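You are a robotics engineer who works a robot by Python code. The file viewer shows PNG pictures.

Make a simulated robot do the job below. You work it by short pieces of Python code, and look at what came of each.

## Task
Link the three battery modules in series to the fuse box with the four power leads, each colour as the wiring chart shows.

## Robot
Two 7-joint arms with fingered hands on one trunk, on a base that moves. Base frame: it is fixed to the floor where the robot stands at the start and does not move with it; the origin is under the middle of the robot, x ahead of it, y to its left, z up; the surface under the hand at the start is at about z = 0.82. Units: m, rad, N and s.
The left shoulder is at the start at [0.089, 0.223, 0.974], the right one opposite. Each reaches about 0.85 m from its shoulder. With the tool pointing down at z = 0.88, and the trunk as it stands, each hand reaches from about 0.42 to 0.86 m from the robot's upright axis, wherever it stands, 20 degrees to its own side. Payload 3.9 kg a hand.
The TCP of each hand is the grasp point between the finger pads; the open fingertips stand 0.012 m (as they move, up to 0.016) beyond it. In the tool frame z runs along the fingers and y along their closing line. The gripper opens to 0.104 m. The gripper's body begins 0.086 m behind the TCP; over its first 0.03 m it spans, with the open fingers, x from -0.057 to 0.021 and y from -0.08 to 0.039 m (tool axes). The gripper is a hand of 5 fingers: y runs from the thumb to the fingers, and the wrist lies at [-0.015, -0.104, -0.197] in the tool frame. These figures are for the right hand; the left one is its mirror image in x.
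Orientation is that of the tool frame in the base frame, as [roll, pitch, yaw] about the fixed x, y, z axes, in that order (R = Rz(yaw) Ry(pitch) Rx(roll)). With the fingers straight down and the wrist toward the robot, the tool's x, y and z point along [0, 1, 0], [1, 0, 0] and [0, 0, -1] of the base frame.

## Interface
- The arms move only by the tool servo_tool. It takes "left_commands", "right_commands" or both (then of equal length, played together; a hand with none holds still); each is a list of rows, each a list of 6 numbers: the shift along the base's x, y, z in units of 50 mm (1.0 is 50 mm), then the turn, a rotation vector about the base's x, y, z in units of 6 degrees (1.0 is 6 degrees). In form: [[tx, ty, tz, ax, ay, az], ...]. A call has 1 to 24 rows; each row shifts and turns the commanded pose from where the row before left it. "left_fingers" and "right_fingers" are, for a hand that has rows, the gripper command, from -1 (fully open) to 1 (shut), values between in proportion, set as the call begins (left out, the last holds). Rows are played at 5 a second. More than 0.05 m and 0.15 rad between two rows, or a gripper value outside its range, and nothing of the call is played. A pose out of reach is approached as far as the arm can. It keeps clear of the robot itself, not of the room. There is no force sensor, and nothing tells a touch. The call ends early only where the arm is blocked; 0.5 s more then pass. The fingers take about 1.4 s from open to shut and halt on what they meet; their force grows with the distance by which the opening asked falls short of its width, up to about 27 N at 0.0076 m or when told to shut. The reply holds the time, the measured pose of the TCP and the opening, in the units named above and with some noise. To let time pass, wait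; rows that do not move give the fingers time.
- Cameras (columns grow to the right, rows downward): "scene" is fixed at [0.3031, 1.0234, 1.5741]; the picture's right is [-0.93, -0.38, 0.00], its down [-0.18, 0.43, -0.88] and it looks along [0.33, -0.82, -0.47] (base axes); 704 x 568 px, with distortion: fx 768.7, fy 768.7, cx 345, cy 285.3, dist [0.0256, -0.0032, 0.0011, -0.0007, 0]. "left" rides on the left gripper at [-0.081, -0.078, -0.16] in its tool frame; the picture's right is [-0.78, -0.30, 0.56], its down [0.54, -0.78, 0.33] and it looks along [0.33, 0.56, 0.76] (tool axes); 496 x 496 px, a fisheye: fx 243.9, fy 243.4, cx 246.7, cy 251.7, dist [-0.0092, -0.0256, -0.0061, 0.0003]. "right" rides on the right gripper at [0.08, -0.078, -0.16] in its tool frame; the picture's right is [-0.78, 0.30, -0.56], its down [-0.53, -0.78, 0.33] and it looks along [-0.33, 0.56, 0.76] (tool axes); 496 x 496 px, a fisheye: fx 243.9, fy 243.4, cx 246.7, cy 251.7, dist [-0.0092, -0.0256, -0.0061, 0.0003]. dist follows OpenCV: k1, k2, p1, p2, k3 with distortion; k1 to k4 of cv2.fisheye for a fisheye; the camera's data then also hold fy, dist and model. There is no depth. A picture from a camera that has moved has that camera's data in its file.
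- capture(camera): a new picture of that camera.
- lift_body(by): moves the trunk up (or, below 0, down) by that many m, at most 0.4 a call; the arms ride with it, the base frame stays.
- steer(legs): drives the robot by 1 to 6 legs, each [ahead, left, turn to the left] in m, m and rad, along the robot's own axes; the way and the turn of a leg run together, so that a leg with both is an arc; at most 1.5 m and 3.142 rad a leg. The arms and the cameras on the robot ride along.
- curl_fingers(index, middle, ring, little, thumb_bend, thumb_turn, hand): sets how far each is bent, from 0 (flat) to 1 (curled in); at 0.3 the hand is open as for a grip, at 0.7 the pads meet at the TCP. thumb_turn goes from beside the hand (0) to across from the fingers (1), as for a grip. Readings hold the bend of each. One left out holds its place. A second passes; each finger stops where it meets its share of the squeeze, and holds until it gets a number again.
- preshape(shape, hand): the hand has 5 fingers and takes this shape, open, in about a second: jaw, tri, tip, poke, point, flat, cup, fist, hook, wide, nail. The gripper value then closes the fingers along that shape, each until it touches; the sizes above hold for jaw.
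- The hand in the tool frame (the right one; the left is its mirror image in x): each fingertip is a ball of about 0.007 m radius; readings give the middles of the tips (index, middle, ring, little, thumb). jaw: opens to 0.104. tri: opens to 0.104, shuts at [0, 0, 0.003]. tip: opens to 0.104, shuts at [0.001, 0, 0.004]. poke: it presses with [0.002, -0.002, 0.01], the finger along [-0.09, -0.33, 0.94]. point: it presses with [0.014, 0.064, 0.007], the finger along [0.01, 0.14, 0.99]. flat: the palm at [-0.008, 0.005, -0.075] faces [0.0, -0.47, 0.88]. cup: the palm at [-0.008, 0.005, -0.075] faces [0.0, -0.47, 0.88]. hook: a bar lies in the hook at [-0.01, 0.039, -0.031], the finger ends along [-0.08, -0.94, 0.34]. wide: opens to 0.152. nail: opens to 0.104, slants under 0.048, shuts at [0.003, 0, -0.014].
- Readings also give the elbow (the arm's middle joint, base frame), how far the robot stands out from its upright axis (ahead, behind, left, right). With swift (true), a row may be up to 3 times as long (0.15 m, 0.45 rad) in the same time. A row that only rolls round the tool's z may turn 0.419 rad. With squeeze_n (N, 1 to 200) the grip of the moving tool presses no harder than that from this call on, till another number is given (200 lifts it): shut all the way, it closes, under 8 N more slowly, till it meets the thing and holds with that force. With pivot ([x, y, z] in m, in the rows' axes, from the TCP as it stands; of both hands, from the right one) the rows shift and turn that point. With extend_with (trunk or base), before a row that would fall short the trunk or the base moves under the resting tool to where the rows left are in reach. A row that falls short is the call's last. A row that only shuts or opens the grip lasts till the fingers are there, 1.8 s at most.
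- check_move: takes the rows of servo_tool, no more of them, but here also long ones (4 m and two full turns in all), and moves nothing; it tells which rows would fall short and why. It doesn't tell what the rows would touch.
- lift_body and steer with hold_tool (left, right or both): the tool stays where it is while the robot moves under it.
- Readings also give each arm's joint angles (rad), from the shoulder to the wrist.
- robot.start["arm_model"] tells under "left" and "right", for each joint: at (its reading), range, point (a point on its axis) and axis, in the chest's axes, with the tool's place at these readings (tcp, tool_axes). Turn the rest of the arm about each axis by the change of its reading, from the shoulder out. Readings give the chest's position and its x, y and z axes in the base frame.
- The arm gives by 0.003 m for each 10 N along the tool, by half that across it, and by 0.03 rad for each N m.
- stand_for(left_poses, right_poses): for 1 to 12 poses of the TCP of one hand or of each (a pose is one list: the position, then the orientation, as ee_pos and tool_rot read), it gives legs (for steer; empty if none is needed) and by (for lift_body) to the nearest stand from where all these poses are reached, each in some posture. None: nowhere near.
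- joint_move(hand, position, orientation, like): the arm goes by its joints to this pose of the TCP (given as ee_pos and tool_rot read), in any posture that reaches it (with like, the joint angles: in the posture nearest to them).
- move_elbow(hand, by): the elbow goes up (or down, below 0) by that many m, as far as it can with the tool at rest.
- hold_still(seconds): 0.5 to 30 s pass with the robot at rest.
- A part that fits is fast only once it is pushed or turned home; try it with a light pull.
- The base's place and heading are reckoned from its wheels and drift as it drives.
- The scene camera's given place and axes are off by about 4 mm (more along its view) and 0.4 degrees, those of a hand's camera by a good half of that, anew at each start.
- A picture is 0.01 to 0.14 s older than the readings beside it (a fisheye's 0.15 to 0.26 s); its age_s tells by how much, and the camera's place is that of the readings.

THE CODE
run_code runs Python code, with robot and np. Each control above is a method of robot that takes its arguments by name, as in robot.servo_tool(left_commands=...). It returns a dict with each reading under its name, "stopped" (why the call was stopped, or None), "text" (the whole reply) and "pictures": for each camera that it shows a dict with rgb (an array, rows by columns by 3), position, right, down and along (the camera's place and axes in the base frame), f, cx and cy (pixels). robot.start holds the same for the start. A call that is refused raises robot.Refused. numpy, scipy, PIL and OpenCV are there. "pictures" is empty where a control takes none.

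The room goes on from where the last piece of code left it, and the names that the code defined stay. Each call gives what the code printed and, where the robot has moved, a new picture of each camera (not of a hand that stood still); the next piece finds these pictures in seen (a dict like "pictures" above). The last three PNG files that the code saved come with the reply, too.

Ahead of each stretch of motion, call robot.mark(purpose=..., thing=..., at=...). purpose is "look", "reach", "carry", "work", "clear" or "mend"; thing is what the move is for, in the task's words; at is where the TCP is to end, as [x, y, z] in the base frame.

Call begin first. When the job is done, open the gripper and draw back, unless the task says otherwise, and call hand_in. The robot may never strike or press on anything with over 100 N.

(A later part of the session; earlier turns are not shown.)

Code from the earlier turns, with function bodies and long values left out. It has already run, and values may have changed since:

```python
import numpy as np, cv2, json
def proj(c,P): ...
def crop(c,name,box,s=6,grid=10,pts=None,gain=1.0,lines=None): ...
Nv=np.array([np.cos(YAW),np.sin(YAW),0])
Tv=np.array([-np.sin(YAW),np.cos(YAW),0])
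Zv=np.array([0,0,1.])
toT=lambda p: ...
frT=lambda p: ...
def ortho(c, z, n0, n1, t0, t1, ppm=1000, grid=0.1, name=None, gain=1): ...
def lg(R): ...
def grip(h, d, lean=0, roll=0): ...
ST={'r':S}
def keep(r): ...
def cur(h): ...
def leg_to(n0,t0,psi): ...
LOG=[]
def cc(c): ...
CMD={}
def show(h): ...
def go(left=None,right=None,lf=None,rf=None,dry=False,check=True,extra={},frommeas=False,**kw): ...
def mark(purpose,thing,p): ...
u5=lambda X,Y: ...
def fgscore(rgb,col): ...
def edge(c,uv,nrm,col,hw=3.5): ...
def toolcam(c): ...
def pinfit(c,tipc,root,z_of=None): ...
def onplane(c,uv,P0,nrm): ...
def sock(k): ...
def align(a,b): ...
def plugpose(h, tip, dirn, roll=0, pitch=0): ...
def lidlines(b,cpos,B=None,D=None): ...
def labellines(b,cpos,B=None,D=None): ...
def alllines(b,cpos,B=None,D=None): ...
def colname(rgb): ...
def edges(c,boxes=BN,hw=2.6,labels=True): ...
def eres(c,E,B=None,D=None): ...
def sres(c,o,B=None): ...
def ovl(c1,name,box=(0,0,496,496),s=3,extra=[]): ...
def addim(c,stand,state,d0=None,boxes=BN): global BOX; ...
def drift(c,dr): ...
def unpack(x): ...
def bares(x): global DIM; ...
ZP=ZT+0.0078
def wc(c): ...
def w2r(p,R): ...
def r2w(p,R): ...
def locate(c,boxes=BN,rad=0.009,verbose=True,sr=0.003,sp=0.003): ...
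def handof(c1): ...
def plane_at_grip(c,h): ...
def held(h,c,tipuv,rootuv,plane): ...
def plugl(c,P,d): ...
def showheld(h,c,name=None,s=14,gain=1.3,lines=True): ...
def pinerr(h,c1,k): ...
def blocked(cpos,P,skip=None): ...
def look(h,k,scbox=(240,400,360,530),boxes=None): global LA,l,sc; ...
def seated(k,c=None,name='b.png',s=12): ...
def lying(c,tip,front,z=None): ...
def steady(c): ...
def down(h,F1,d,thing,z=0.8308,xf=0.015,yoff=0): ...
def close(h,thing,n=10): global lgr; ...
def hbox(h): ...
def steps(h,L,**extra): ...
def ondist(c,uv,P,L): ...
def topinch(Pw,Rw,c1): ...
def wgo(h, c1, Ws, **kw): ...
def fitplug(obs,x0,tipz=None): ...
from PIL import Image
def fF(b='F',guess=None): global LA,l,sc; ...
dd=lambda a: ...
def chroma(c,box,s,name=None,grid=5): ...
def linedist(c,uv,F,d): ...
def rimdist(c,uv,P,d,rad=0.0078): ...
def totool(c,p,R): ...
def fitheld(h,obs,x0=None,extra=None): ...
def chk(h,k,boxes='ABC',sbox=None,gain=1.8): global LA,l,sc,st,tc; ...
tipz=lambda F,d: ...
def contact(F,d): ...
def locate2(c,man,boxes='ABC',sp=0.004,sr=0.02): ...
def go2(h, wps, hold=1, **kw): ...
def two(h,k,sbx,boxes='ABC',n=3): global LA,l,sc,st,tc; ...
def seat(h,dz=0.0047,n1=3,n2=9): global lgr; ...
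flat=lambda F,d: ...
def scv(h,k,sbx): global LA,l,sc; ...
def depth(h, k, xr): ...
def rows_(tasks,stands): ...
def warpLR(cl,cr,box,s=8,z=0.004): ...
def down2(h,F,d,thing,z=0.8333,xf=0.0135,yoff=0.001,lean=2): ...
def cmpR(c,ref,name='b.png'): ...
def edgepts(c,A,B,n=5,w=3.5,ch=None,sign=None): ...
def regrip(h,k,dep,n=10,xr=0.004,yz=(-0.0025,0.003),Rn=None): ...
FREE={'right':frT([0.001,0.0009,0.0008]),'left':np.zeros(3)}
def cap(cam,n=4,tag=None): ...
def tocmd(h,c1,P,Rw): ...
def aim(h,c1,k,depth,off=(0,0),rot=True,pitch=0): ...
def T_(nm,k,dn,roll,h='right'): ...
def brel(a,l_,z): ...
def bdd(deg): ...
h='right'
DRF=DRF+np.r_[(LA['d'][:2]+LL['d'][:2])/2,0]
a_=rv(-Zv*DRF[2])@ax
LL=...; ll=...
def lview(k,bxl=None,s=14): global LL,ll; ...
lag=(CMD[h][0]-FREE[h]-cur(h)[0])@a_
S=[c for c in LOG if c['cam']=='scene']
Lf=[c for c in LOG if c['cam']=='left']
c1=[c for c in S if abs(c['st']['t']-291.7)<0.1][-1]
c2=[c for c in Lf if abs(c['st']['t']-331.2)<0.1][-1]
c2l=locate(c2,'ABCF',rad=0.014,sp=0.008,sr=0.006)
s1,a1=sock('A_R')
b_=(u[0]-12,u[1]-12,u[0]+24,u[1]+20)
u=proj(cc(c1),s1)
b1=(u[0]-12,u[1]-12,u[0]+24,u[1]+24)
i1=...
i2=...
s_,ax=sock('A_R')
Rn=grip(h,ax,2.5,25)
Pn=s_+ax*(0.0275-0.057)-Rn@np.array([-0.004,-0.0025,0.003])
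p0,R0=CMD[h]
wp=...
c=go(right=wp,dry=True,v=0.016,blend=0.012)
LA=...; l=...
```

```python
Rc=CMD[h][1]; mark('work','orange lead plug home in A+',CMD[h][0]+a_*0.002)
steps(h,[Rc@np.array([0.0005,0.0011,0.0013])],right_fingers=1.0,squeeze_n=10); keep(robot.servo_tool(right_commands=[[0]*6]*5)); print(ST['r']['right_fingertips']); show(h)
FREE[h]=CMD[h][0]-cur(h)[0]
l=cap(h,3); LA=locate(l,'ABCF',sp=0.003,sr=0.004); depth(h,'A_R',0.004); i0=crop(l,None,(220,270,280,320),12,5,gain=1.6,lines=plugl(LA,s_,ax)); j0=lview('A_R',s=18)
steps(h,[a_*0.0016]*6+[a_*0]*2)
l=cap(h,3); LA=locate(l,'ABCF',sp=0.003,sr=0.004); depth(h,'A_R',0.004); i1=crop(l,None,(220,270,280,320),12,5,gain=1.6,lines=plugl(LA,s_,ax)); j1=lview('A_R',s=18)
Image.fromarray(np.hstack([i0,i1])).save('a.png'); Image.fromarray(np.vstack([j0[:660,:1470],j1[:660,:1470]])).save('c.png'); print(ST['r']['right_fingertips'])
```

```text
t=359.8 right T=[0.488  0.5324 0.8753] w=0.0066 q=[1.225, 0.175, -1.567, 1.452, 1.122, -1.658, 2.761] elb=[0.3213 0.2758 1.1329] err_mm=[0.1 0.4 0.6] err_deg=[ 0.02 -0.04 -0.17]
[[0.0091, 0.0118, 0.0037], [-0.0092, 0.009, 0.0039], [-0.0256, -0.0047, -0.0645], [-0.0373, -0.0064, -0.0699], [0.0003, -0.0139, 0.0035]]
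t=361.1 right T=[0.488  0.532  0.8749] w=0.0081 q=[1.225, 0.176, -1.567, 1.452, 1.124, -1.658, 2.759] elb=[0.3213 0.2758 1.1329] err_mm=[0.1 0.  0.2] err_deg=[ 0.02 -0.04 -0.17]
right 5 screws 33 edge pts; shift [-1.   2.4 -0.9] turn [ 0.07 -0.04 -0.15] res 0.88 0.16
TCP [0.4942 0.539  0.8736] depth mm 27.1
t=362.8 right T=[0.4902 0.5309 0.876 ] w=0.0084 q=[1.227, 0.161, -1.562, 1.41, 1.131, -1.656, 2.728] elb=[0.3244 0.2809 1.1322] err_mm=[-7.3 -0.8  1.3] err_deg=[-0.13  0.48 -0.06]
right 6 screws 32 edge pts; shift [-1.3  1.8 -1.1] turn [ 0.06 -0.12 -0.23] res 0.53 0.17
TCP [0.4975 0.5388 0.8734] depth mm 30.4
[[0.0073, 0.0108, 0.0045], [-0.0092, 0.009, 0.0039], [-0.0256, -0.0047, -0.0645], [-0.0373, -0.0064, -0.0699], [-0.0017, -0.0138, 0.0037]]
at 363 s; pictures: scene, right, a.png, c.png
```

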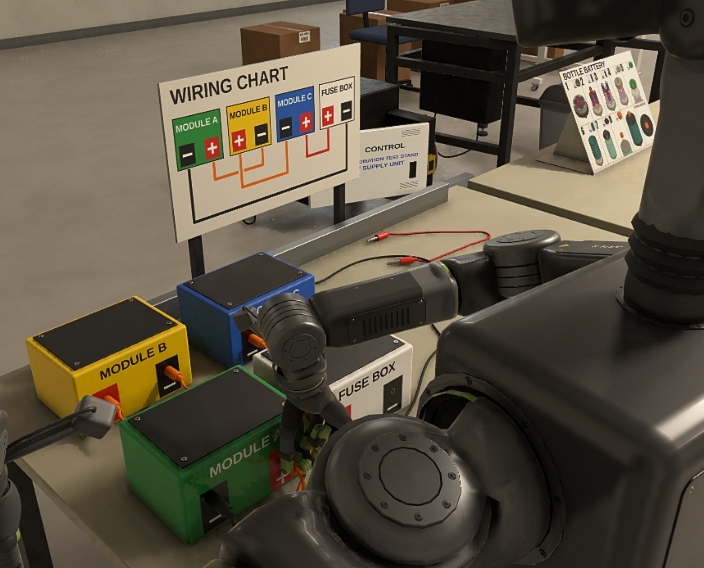

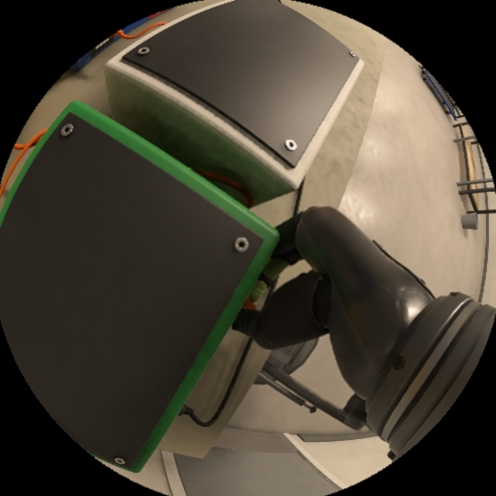

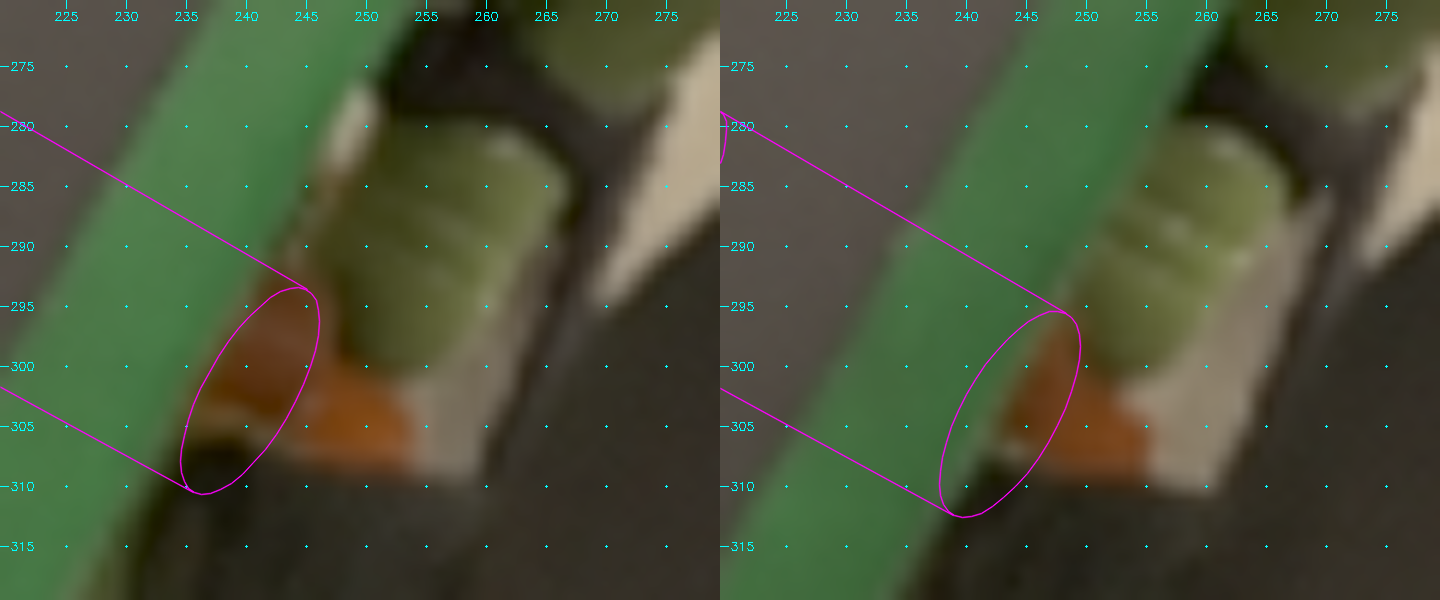

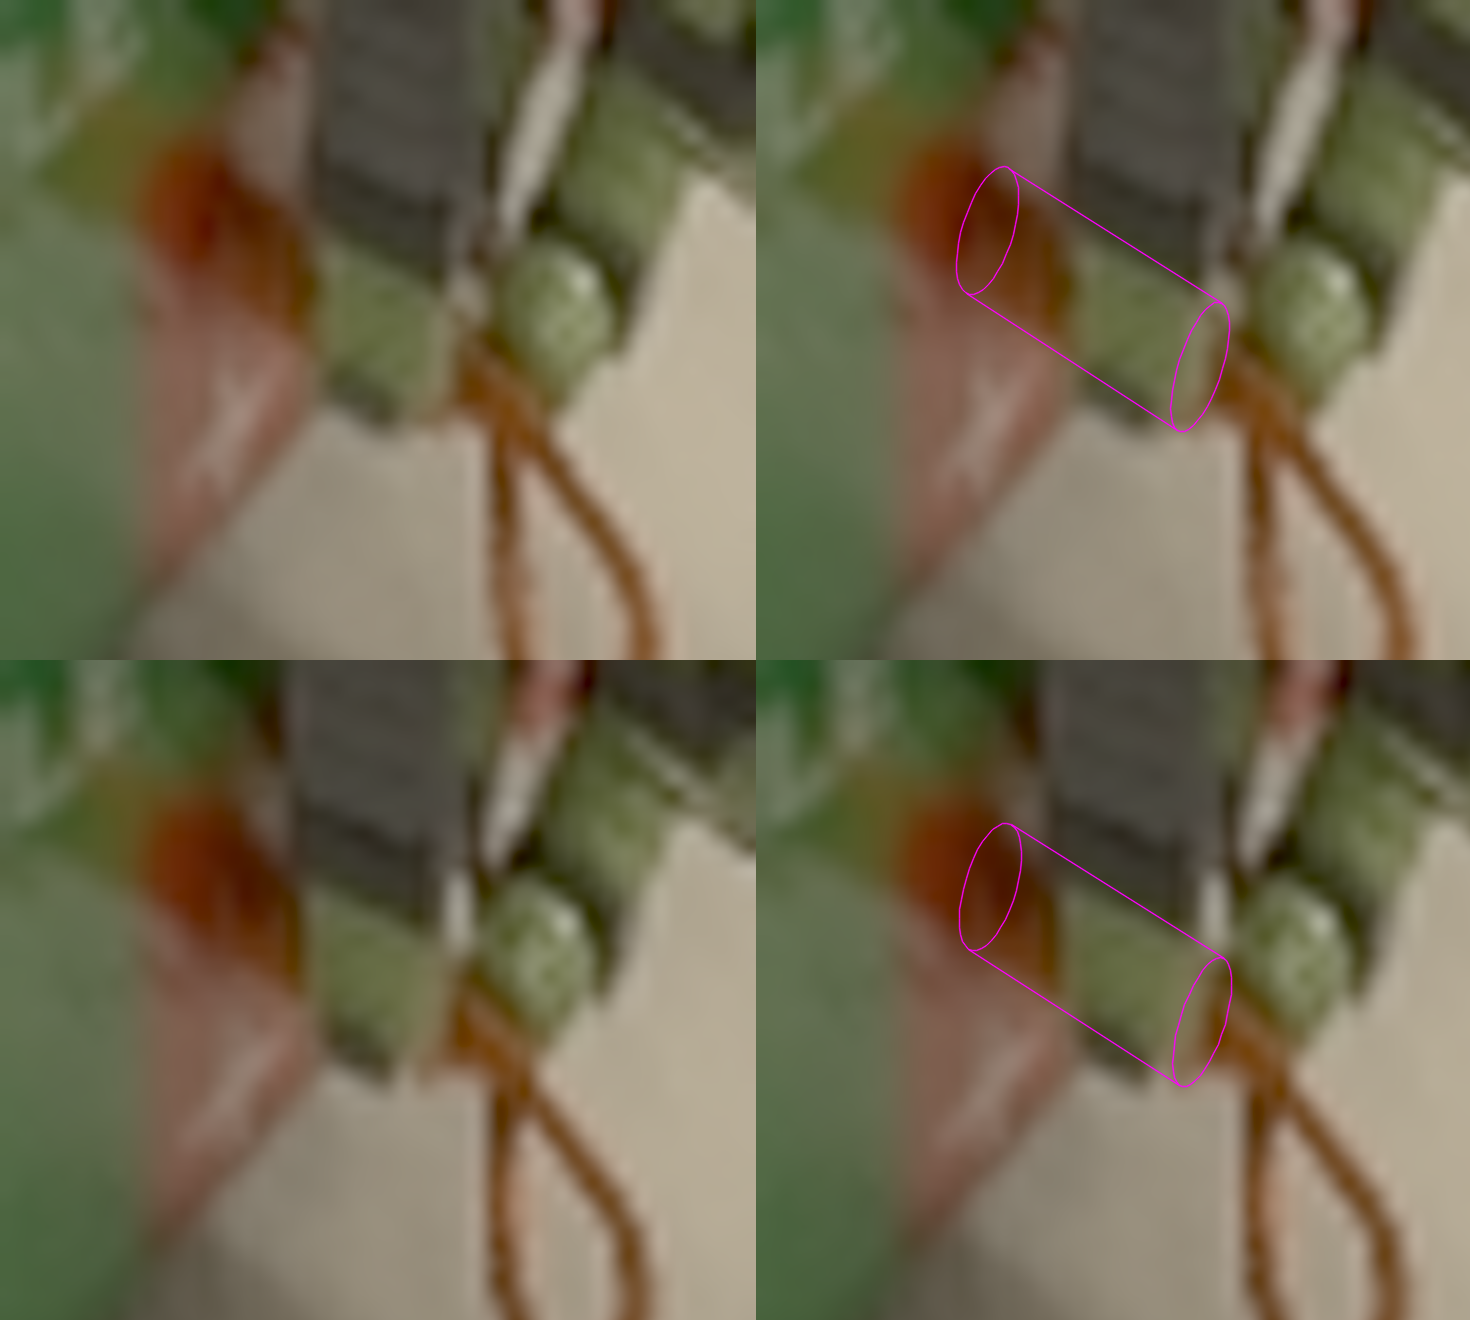

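```python
steps(h,[a_*0.00125]*2+[a_*0]*2)
l=cap(h,3); LA=locate(l,'ABCF',sp=0.003,sr=0.004); depth(h,'A_R',0.004); i0=crop(l,None,(220,270,280,320),12,5,gain=1.6,lines=plugl(LA,s_,ax)); j0=lview('A_R',s=18)
lag=(CMD[h][0]-FREE[h]-cur(h)[0])@a_; print(lag)
steps(h,[-a_*(lag+0.004)/3]*3+[a_*0]*2)
l=cap(h,3); LA=locate(l,'ABCF',sp=0.003,sr=0.004); depth(h,'A_R',0.004); i1=crop(l,None,(220,270,280,320),12,5,gain=1.6,lines=plugl(LA,s_,ax)); j1=lview('A_R',s=18)
Image.fromarray(np.hstack([i0,i1])).save('a.png'); Image.fromarray(np.vstack([j0[:660,:1470],j1[:660,:1470]])).save('c.png')
sc=cap('scene',6); ortho(cc(sc),0.826,0.55,1.03,-0.45,0.25,ppm=2000,grid=0.05,gain=1.3,name='b.png');
```

```text
t=363.7 right T=[0.4909 0.5307 0.8758] w=0.0084 q=[1.227, 0.159, -1.562, 1.403, 1.133, -1.656, 2.723] elb=[0.3238 0.283  1.1357] err_mm=[-9.2 -0.9  1.1] err_deg=[-0.24  0.6   0.05]
right 5 screws 31 edge pts; shift [-1.6  2.2 -1.2] turn [-0.   -0.   -0.09] res 0.95 0.17
TCP [0.498  0.5388 0.8734] depth mm 30.9
0.0092419782236039
t=364.9 right T=[0.4881 0.5306 0.8748] w=0.0081 q=[1.222, 0.176, -1.56, 1.452, 1.115, -1.662, 2.759] elb=[0.3222 0.2745 1.1323] err_mm=[ 1.3 -1.4  0.1] err_deg=[-0.15 -0.15 -0.18]
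right 5 screws 33 edge pts; shift [-0.7  1.4 -1.2] turn [ 0.01 -0.11 -0.1 ] res 0.42 0.14
TCP [0.4956 0.5384 0.8736] depth mm 28.5
at 365 s; pictures: scene, a.png, c.png, b.png
```

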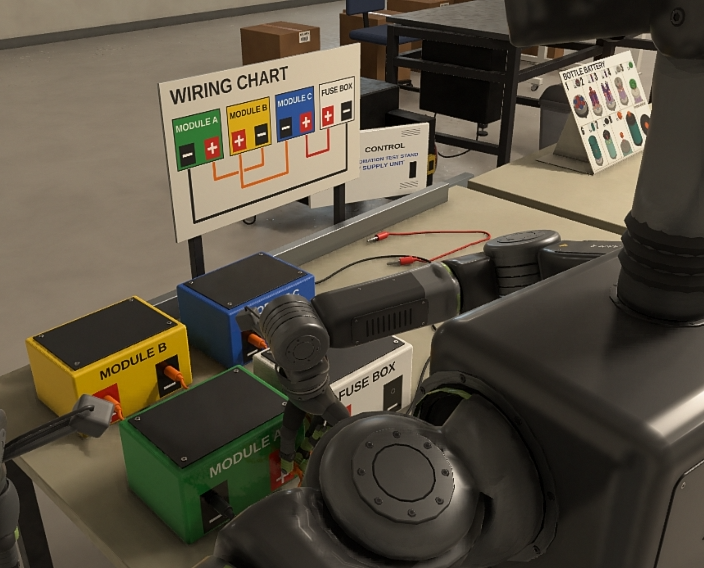

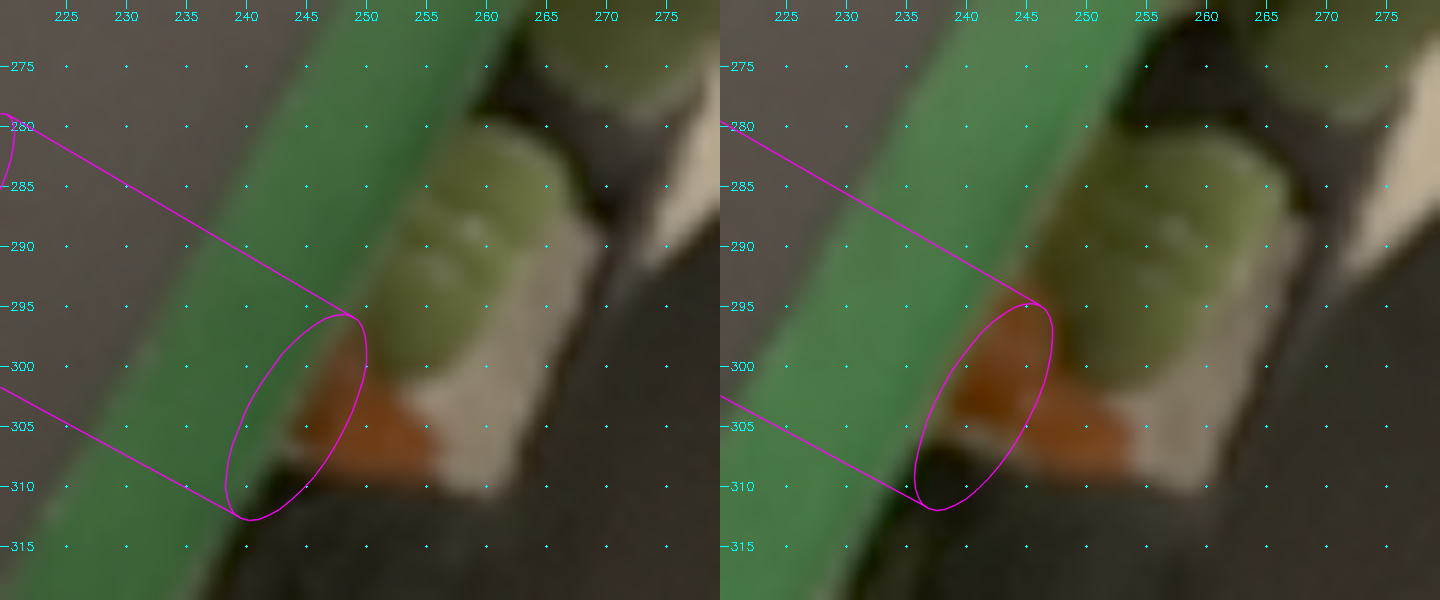

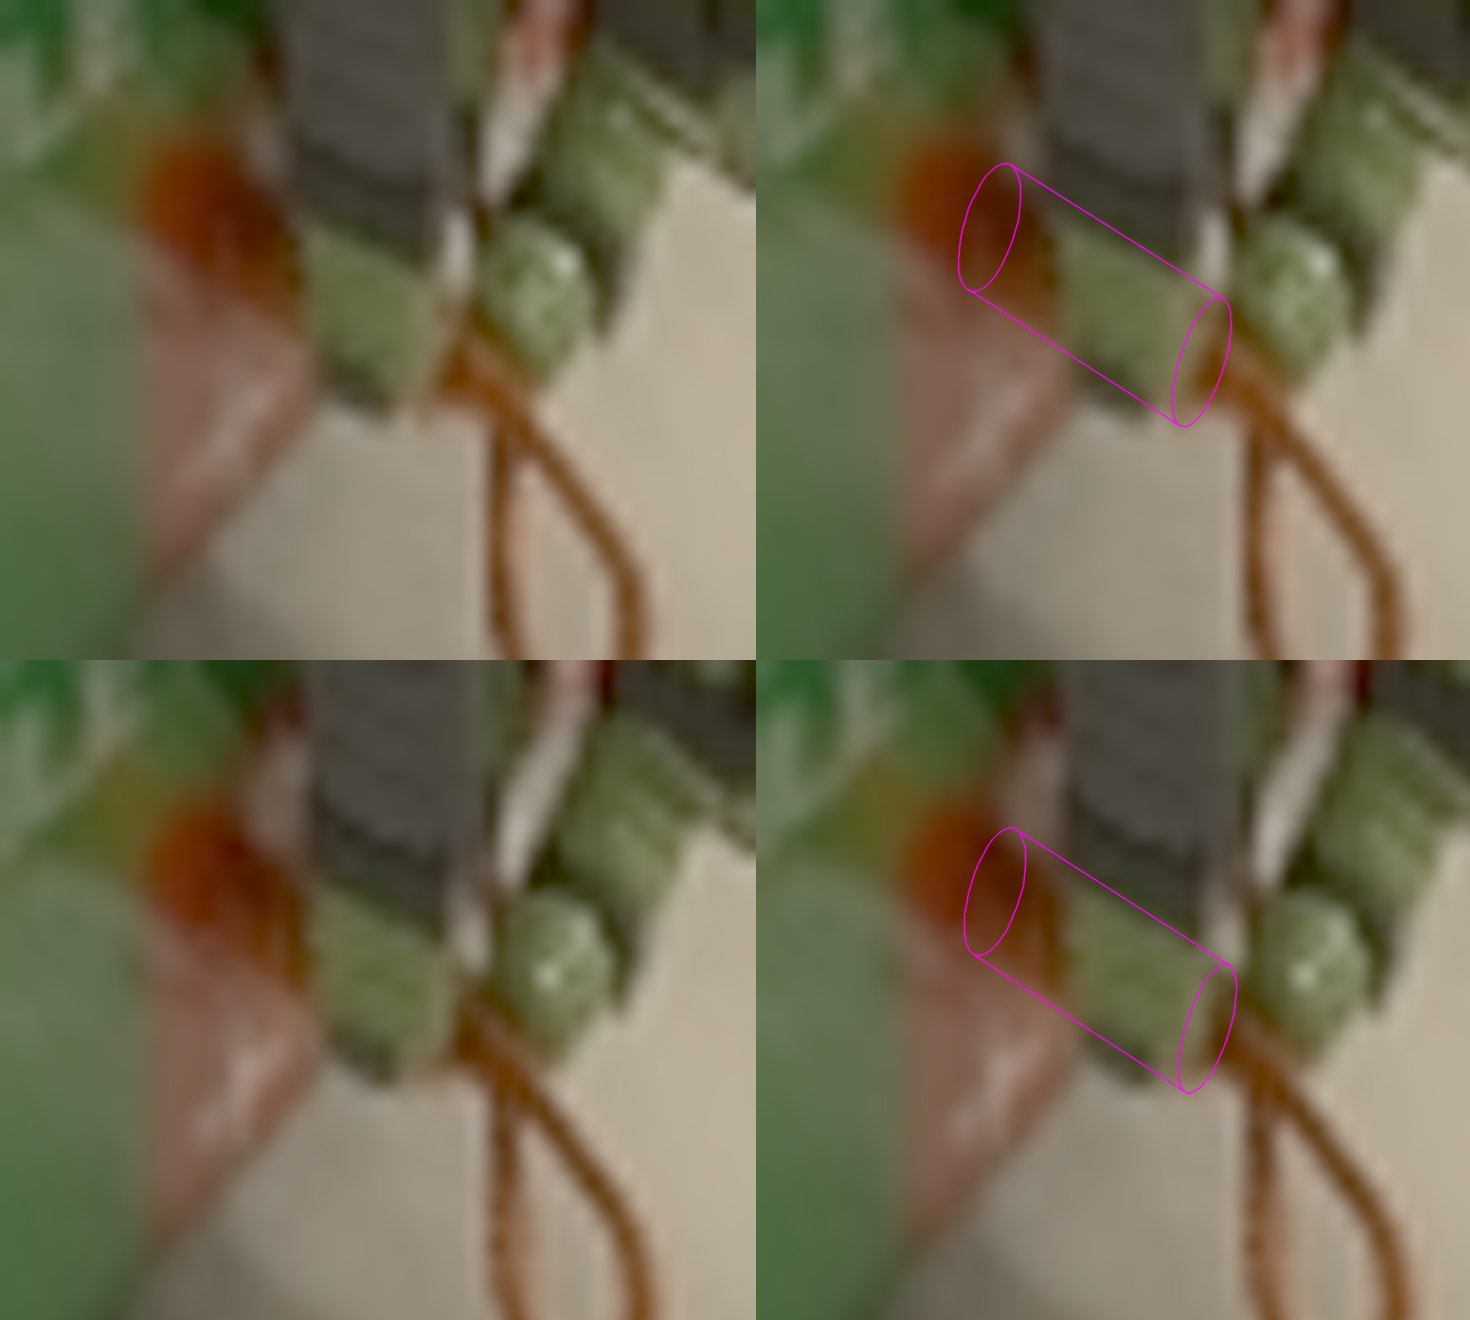

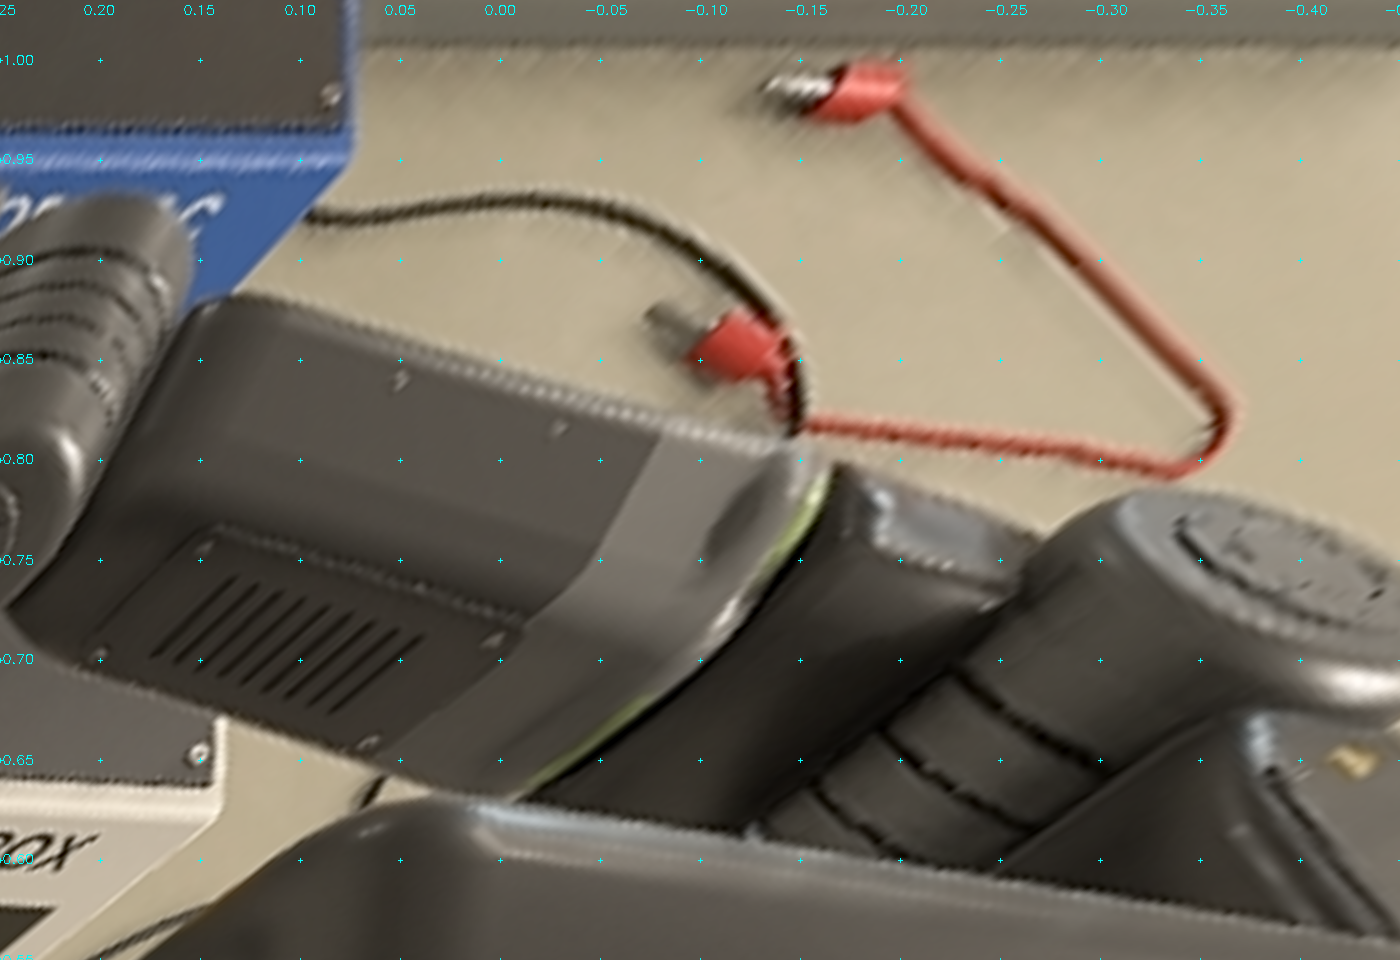

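```python
G=lambda n,t,hd:('%.2f,%.2f,%d'%(n,t,hd),'right',[n,t,0.834],grip('right',dd(hd),2,-2))
tasks=[G(0.855,-0.115,75),G(0.95,-0.15,40),G(0.95,-0.15,20),G(0.95,-0.15,0),G(0.94,-0.13,-20),G(0.93,-0.11,-40),T_('C+o30','C_R',-0.053,30),T_('C+o35','C_R',-0.053,35),T_('C+i35','C_R',-0.022,35)]
rows_(tasks,[(0.275,0.16,8),(0.28,0.2,0),(0.28,0.2,-10),(0.29,0.16,-10),(0.29,0.12,-10),(0.29,0.2,-20),(0.29,0.15,-20),(0.29,0.25,-10),(0.29,0.24,0),(0.29,0.1,-30)])
```

```text
['0.85,-0.12,75', '0.95,-0.15,40', '0.95,-0.15,20', '0.95,-0.15,0', '0.94,-0.13,-20', '0.93,-0.11,-40', 'C+o30', 'C+o35', 'C+i35']
(0.275, 0.16, 8) [ 0.98  0.84  0.54 -1.   -1.   -1.    0.21  0.24  0.32]
(0.28, 0.2, 0) [ 1.12  0.55 -1.   -1.   -1.   -1.    0.26  0.29  0.37]
(0.28, 0.2, -10) [ 0.97 -1.   -1.   -1.   -1.   -1.    0.24  0.3   0.23]
(0.29, 0.16, -10) [ 0.94 -1.   -1.   -1.   -1.   -1.    0.13  0.2   0.13]
(0.29, 0.12, -10) [ 0.87 -1.   -1.   -1.   -1.   -1.   -0.02  0.06 -0.04]
(0.29, 0.2, -20) [ 0.73 -1.   -1.   -1.   -1.   -1.    0.04  0.1   0.01]
(0.29, 0.15, -20) [ 0.67 -1.   -1.   -1.   -1.   -1.   -0.14 -0.06 -0.2 ]
(0.29, 0.25, -10) [ 1.06 -1.   -1.   -1.   -1.   -1.    0.34  0.38  0.41]
(0.29, 0.24, 0) [ 1.11  0.61 -1.   -1.   -1.   -1.    0.24  0.29  0.34]
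(0.29, 0.1, -30) [ 0.32 -1.   -1.   -1.   -1.   -1.   -1.   -1.   -1.  ]
at 365 s; pictures: none, as the robot has not moved
```

```python
tasks=[G(0.855,-0.115,75),G(0.95,-0.15,20),G(0.95,-0.15,0),G(0.94,-0.13,-20),G(0.92,-0.11,-20),G(0.90,-0.09,-40),T_('C+o30','C_R',-0.053,30),T_('C+o40','C_R',-0.053,40),T_('C+i40','C_R',-0.022,40)]
rows_(tasks,[(0.29,0.16,10),(0.29,0.12,10),(0.29,0.08,10),(0.29,0.16,20),(0.29,0.12,20),(0.29,0.08,20),(0.29,0.04,20),(0.29,0.16,30),(0.29,0.1,30)])
GL=lambda n,t,hd:('L%.2f,%.2f,%d'%(n,t,hd),'left',[n,t,0.834],grip('left',dd(hd),2,2))
rows_([GL(0.93,-0.13,-50),GL(0.90,-0.08,-60),GL(0.87,-0.04,-60),GL(0.84,0.0,-60),GL(0.8,0.05,-60)],[(0.29,0.16,10),(0.29,0.08,10),(0.29,0.12,-5),(0.29,0.0,-10)])
```

```text
['0.85,-0.12,75', '0.95,-0.15,20', '0.95,-0.15,0', '0.94,-0.13,-20', '0.92,-0.11,-20', '0.90,-0.09,-40', 'C+o30', 'C+o40', 'C+i40']
(0.29, 0.16, 10) [ 0.88  0.74  0.27 -1.   -1.   -1.    0.16  0.24  0.29]
(0.29, 0.12, 10) [ 0.87  0.7  -1.   -1.   -1.   -1.    0.18  0.24  0.32]
(0.29, 0.08, 10) [ 0.87  0.67 -1.   -1.   -1.   -1.    0.21  0.26  0.31]
(0.29, 0.16, 20) [0.74 0.71 0.6  0.44 0.45 0.43 0.09 0.16 0.23]
(0.29, 0.12, 20) [0.73 0.67 0.57 0.37 0.43 0.35 0.09 0.18 0.22]
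(0.29, 0.08, 20) [ 0.73  0.64  0.54  0.18  0.4  -1.    0.13  0.19  0.25]
(0.29, 0.04, 20) [ 0.74  0.61  0.52 -1.    0.36 -1.    0.16  0.22  0.29]
(0.29, 0.16, 30) [0.63 0.68 0.58 0.5  0.42 0.45 0.03 0.12 0.17]
(0.29, 0.1, 30) [0.6  0.62 0.53 0.42 0.35 0.39 0.04 0.12 0.17]
['L0.93,-0.13,-50', 'L0.90,-0.08,-60', 'L0.87,-0.04,-60', 'L0.84,0.00,-60', 'L0.80,0.05,-60']
(0.29, 0.16, 10) [-1.   -1.   -1.   -1.   -0.08]
(0.29, 0.08, 10) [-1.   -1.   -1.   -0.09  0.22]
(0.29, 0.12, -5) [-1.   -1.   -1.    0.16  0.4 ]
(0.29, 0.0, -10) [-1.    0.32  0.53  0.62  0.55]
at 365 s; pictures: none, as the robot has not moved
```

```python
e=(brel(0.46,-0.33,1.02),grip(h,bdd(62),2,0)); mark('clear','orange lead plug in A+',e[0])
keep(robot.servo_tool(right_commands=[[0]*6]*2,right_fingers=0.38))
p0,R0=CMD[h]
wp=[(p0-a_*0.006+Zv*0.025,R0),(p0-a_*0.02+Zv*0.09-Tv*0.02,R0),(brel(0.44,-0.15,1.02),grip(h,bdd(35),2,10)),e]
go(right=wp)
sc=cap('scene',5); Image.fromarray(np.vstack([seated('A_R',sc,None,s=12),seated('A_L',sc,None,s=12)])).save('b.png')
mark('reach','red lead plug',frT([0.855,-0.115,0.875]))
r=keep(robot.steer(legs=[leg_to(0.285,0.16,15)])); CMD.clear(); print(r['robot x, y, heading'],r['stands out'])
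CMD['left']=cur('left'); CMD['right']=cur('right')
l=cap('left',3); rr=cap('right',3); LL=locate(l,'ABCF',rad=0.016,sp=0.01,sr=0.012); LA=locate(rr,'ABCF',rad=0.016,sp=0.01,sr=0.012); show('left'); show('right')
```

```text
t=371.3 right T=[0.4574 0.1845 1.0191] w=0.0307 q=[1.649, 1.189, -1.742, 2.054, 0.908, -1.326, 1.484] elb=[0.1204 0.0455 1.2478] err_mm=[ 0.4  0.6 -0.9] err_deg=[0.31 0.03 0.  ]
[0.3259, 0.0497, -0.144] [0.517, 0.33, 0.615, 0.59]
left 12 screws 181 edge pts; shift [-4.2 -4.8 -0.5] turn [-0.2   0.05  0.31] res 0.53 0.1
right 1 screws 10 edge pts; shift [ 0.5 -2.  -3.6] turn [-0.05  0.05 -0.24] res 0.18 0.08
t=374.7 left T=[0.5139 0.6271 1.0417] w=0.0333 q=[1.944, 1.791, -1.902, 2.3, 1.264, -1.054, 0.513] elb=[0.1112 0.6922 1.2153] err_mm=[0. 0. 0.] err_deg=[0. 0. 0.]
t=374.7 right T=[ 0.8137 -0.035   1.019 ] w=0.0307 q=[1.649, 1.189, -1.742, 2.058, 0.904, -1.328, 1.485] elb=[ 0.5561 -0.2934  1.2498] err_mm=[0. 0. 0.] err_deg=[0. 0. 0.]
at 375 s; pictures: scene, right, left, b.png
```

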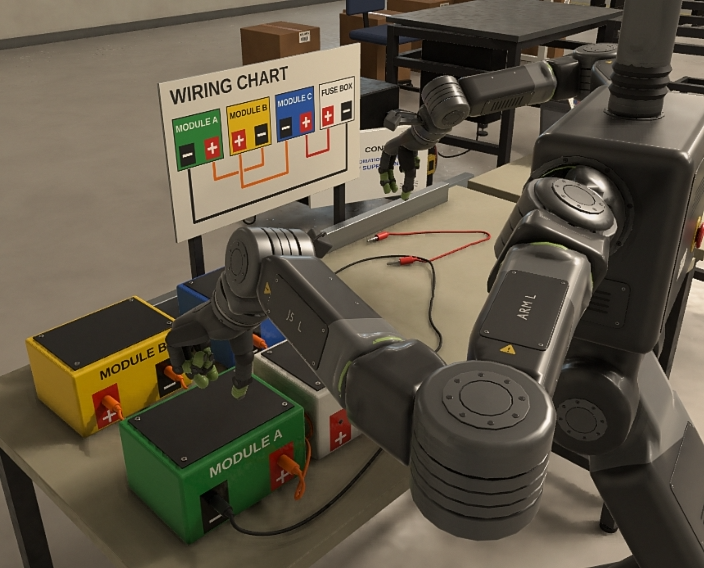

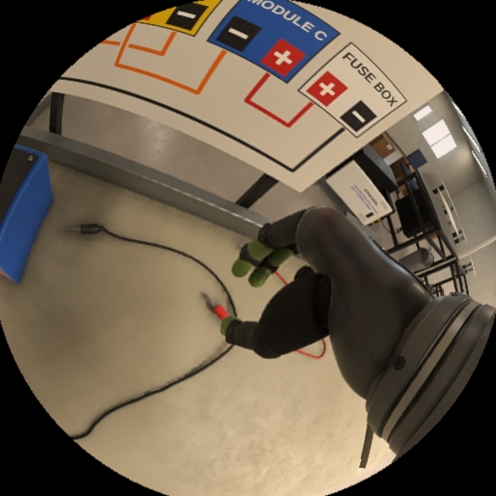

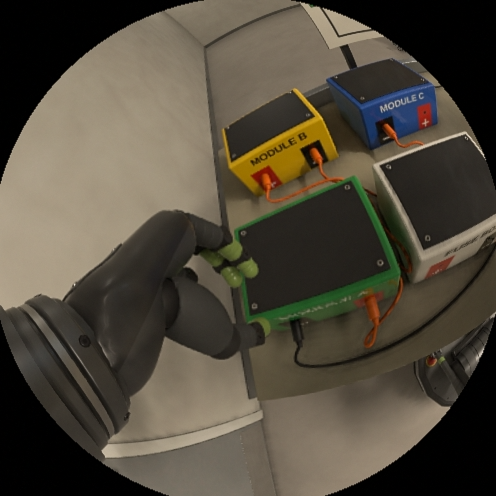

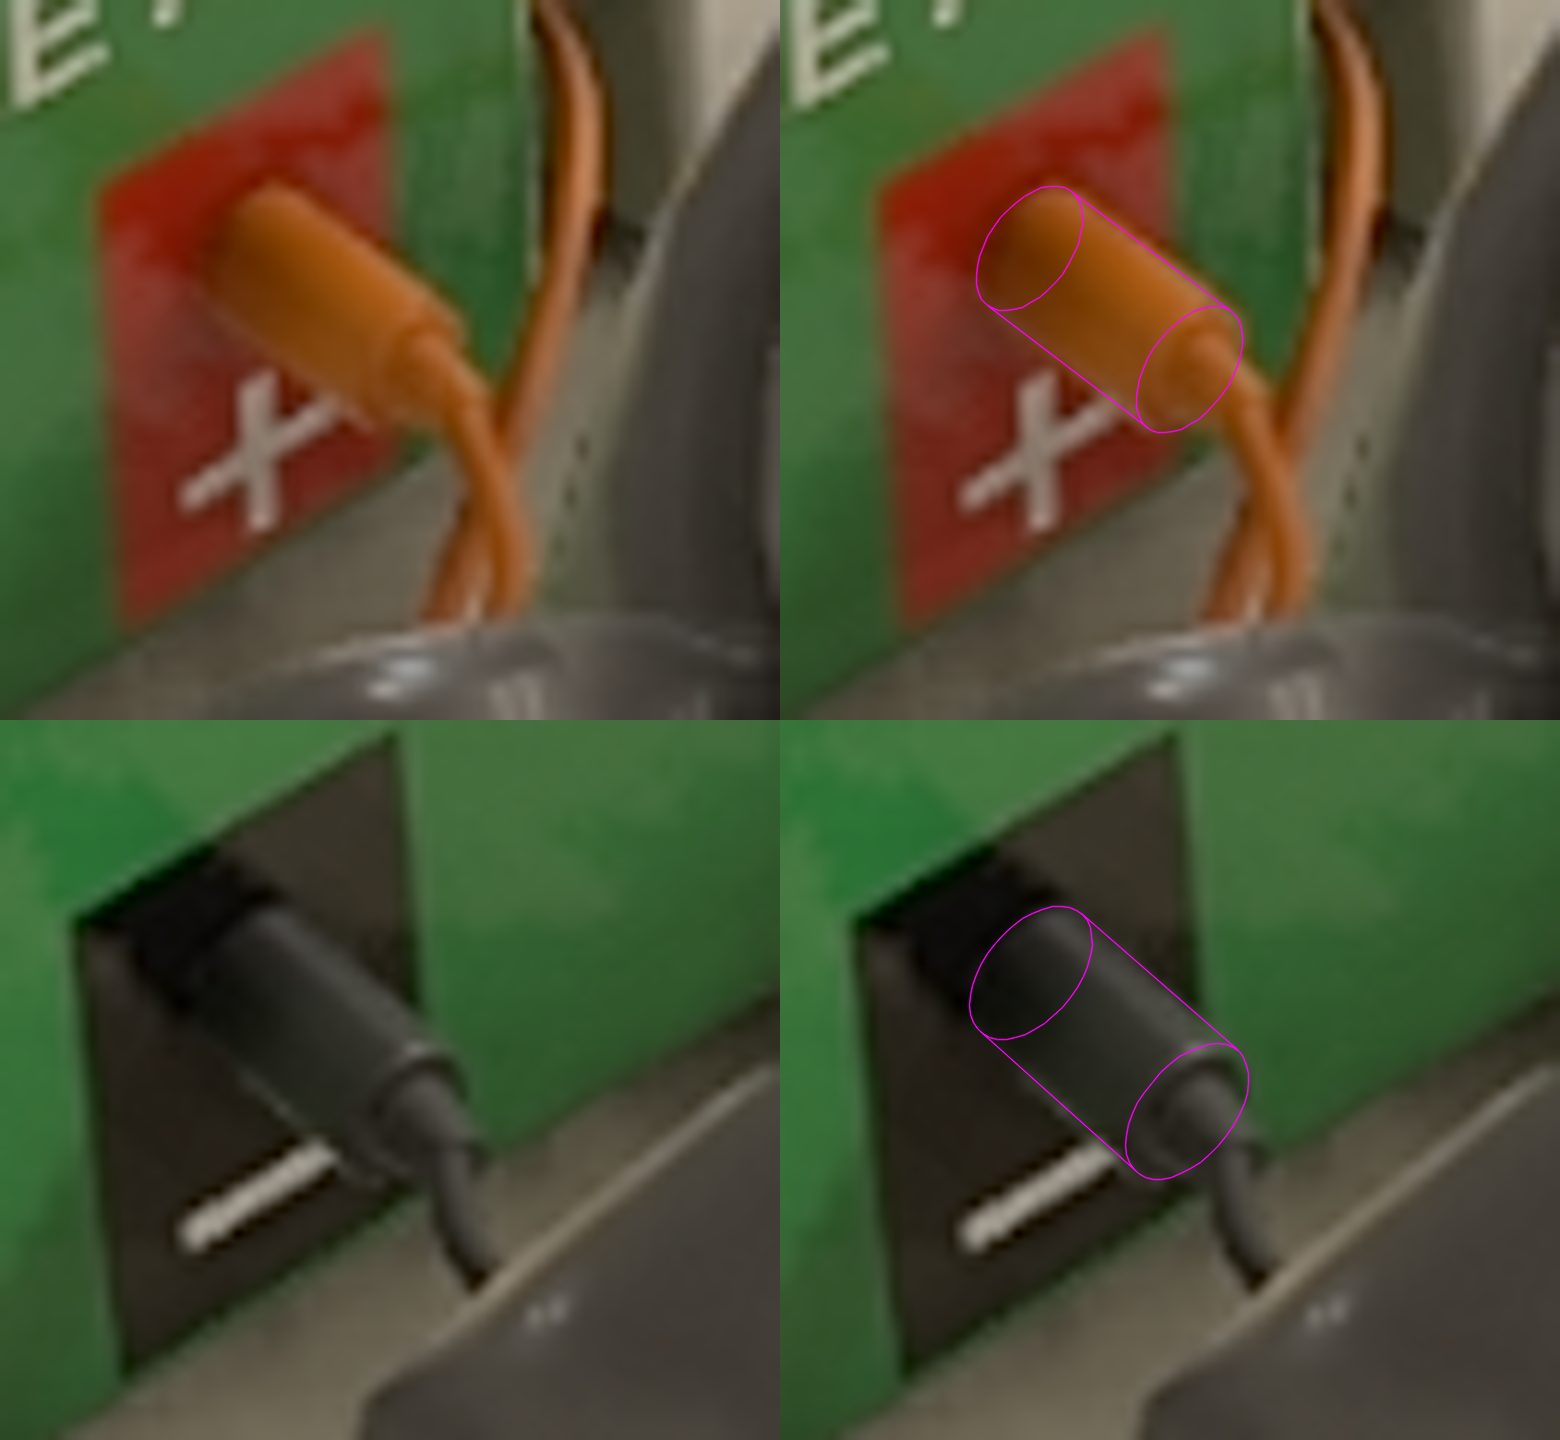

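```python
DRF[2]+=np.radians(0.2); LL=locate(l,'ABCF',rad=0.016,sp=0.01,sr=0.012); DRF=DRF+np.r_[LL['d'][:2],0]; print(DRF)
LA=locate(rr,'ABCF',rad=0.016,sp=0.01,sr=0.004)
sc=cap('scene',10); crop(sc,'b.png',(375,240,445,285),20,5,gain=1.3); crop(rr,'a.png',(190,275,255,350),14,5,gain=1.3)
cs=steady(rr); F_,d_=lying(cs,(202.5,293),(214.7,307),z=ZP+0.002); print(np.degrees(np.arctan2(toT(d_)[1],toT(d_)[0])))
```

```text
left 12 screws 181 edge pts; shift [-2.7 -5.8 -0.4] turn [-0.2   0.05  0.11] res 0.55 0.1
[ 0.0033  0.001  -0.0021]
right 1 screws 10 edge pts; shift [ 3.9  0.3 -3.2] turn [-0.    0.04 -0.08] res 0.23 0.09
lying: front [ 0.8516 -0.0941  0.8314] dir [0.5795 0.815  0.    ] len 0.0297
54.586342283772275
at 375 s; pictures: b.png, a.png
```

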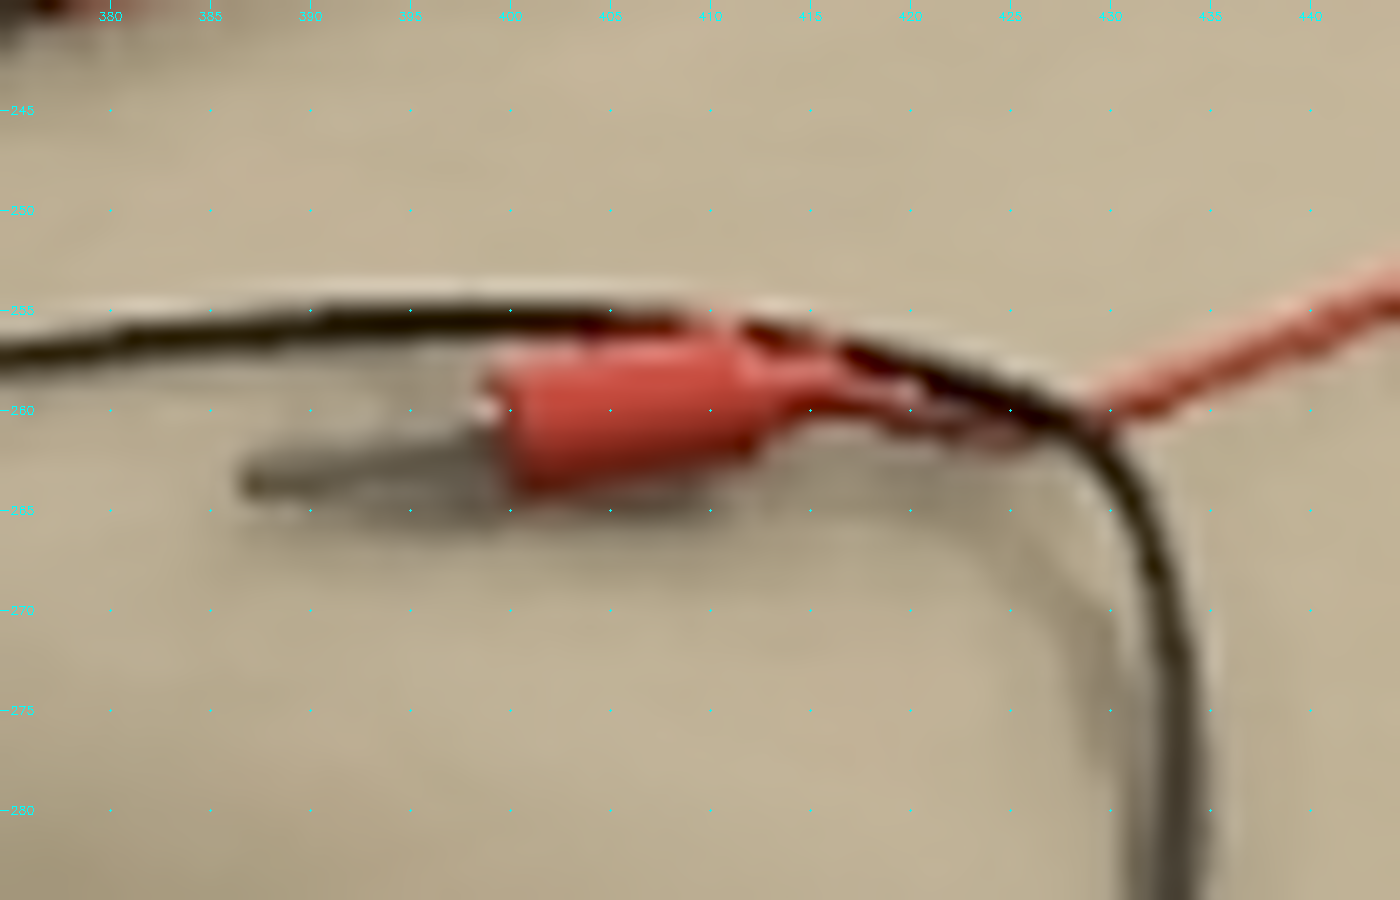

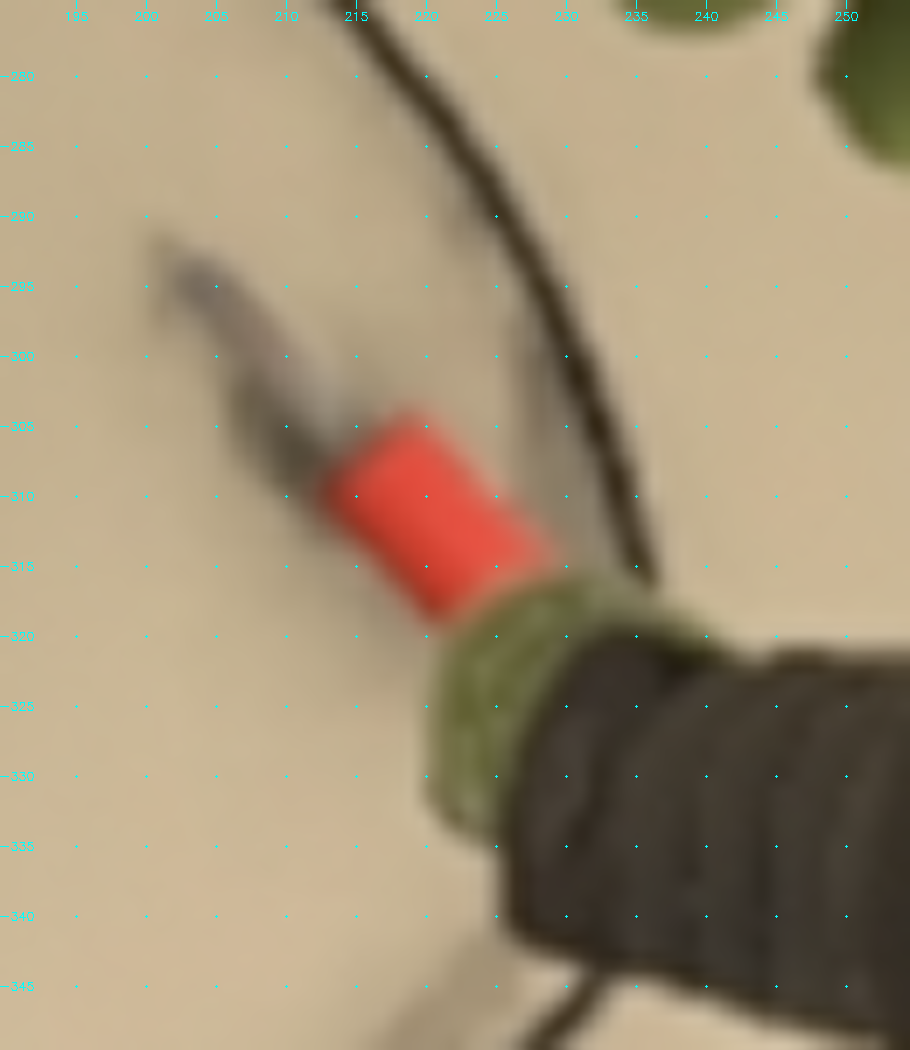

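```python
F_,d_=lying(cs,(67.5,231),(81,229.5),z=ZP+0.002); print(np.degrees(np.arctan2(toT(d_)[1],toT(d_)[0])))
Rg=grip(h,d_,2,-2); pg=F_-d_*0.0135; pg[2]=0.875
wp=[(pg+Zv*0.05-d_*0.03-Nv*0.01,Rg),(pg,Rg)]
mark('reach','second black lead plug',pg); c=go(right=wp,dry=True)
if 'every row is in reach' in c['text']:
    go2(h,wp,hold=3,f=0.42); rr=cap(h,4); crop(rr,'a.png',(160,250,270,335),11,5,gain=1.6)
```

```text
lying: front [0.9027 0.1442 0.8314] dir [-0.4483  0.8939  0.    ] len 0.0229
116.63613384403595
11 rows; every row is in reach
right fingertips at the last pose, as now bent (base frame): [[0.912, -0.22, 0.873], [0.913, -0.238, 0.873], [0.883, -0.258, 0.93], [0.881, -0.27, 0.936], [0.866, -0.232, 0.872]]
t=378.3 right T=[0.9106 0.1287 0.877 ] w=0.0288 q=[1.377, 0.679, -1.81, 1.368, 0.983, -0.62, 0.852] elb=[ 0.6491 -0.163   1.1854] err_mm=[ 0.4 -0.8  2. ] err_deg=[ 0.1   0.2  -0.08]
at 378 s; pictures: scene, right, a.png
```

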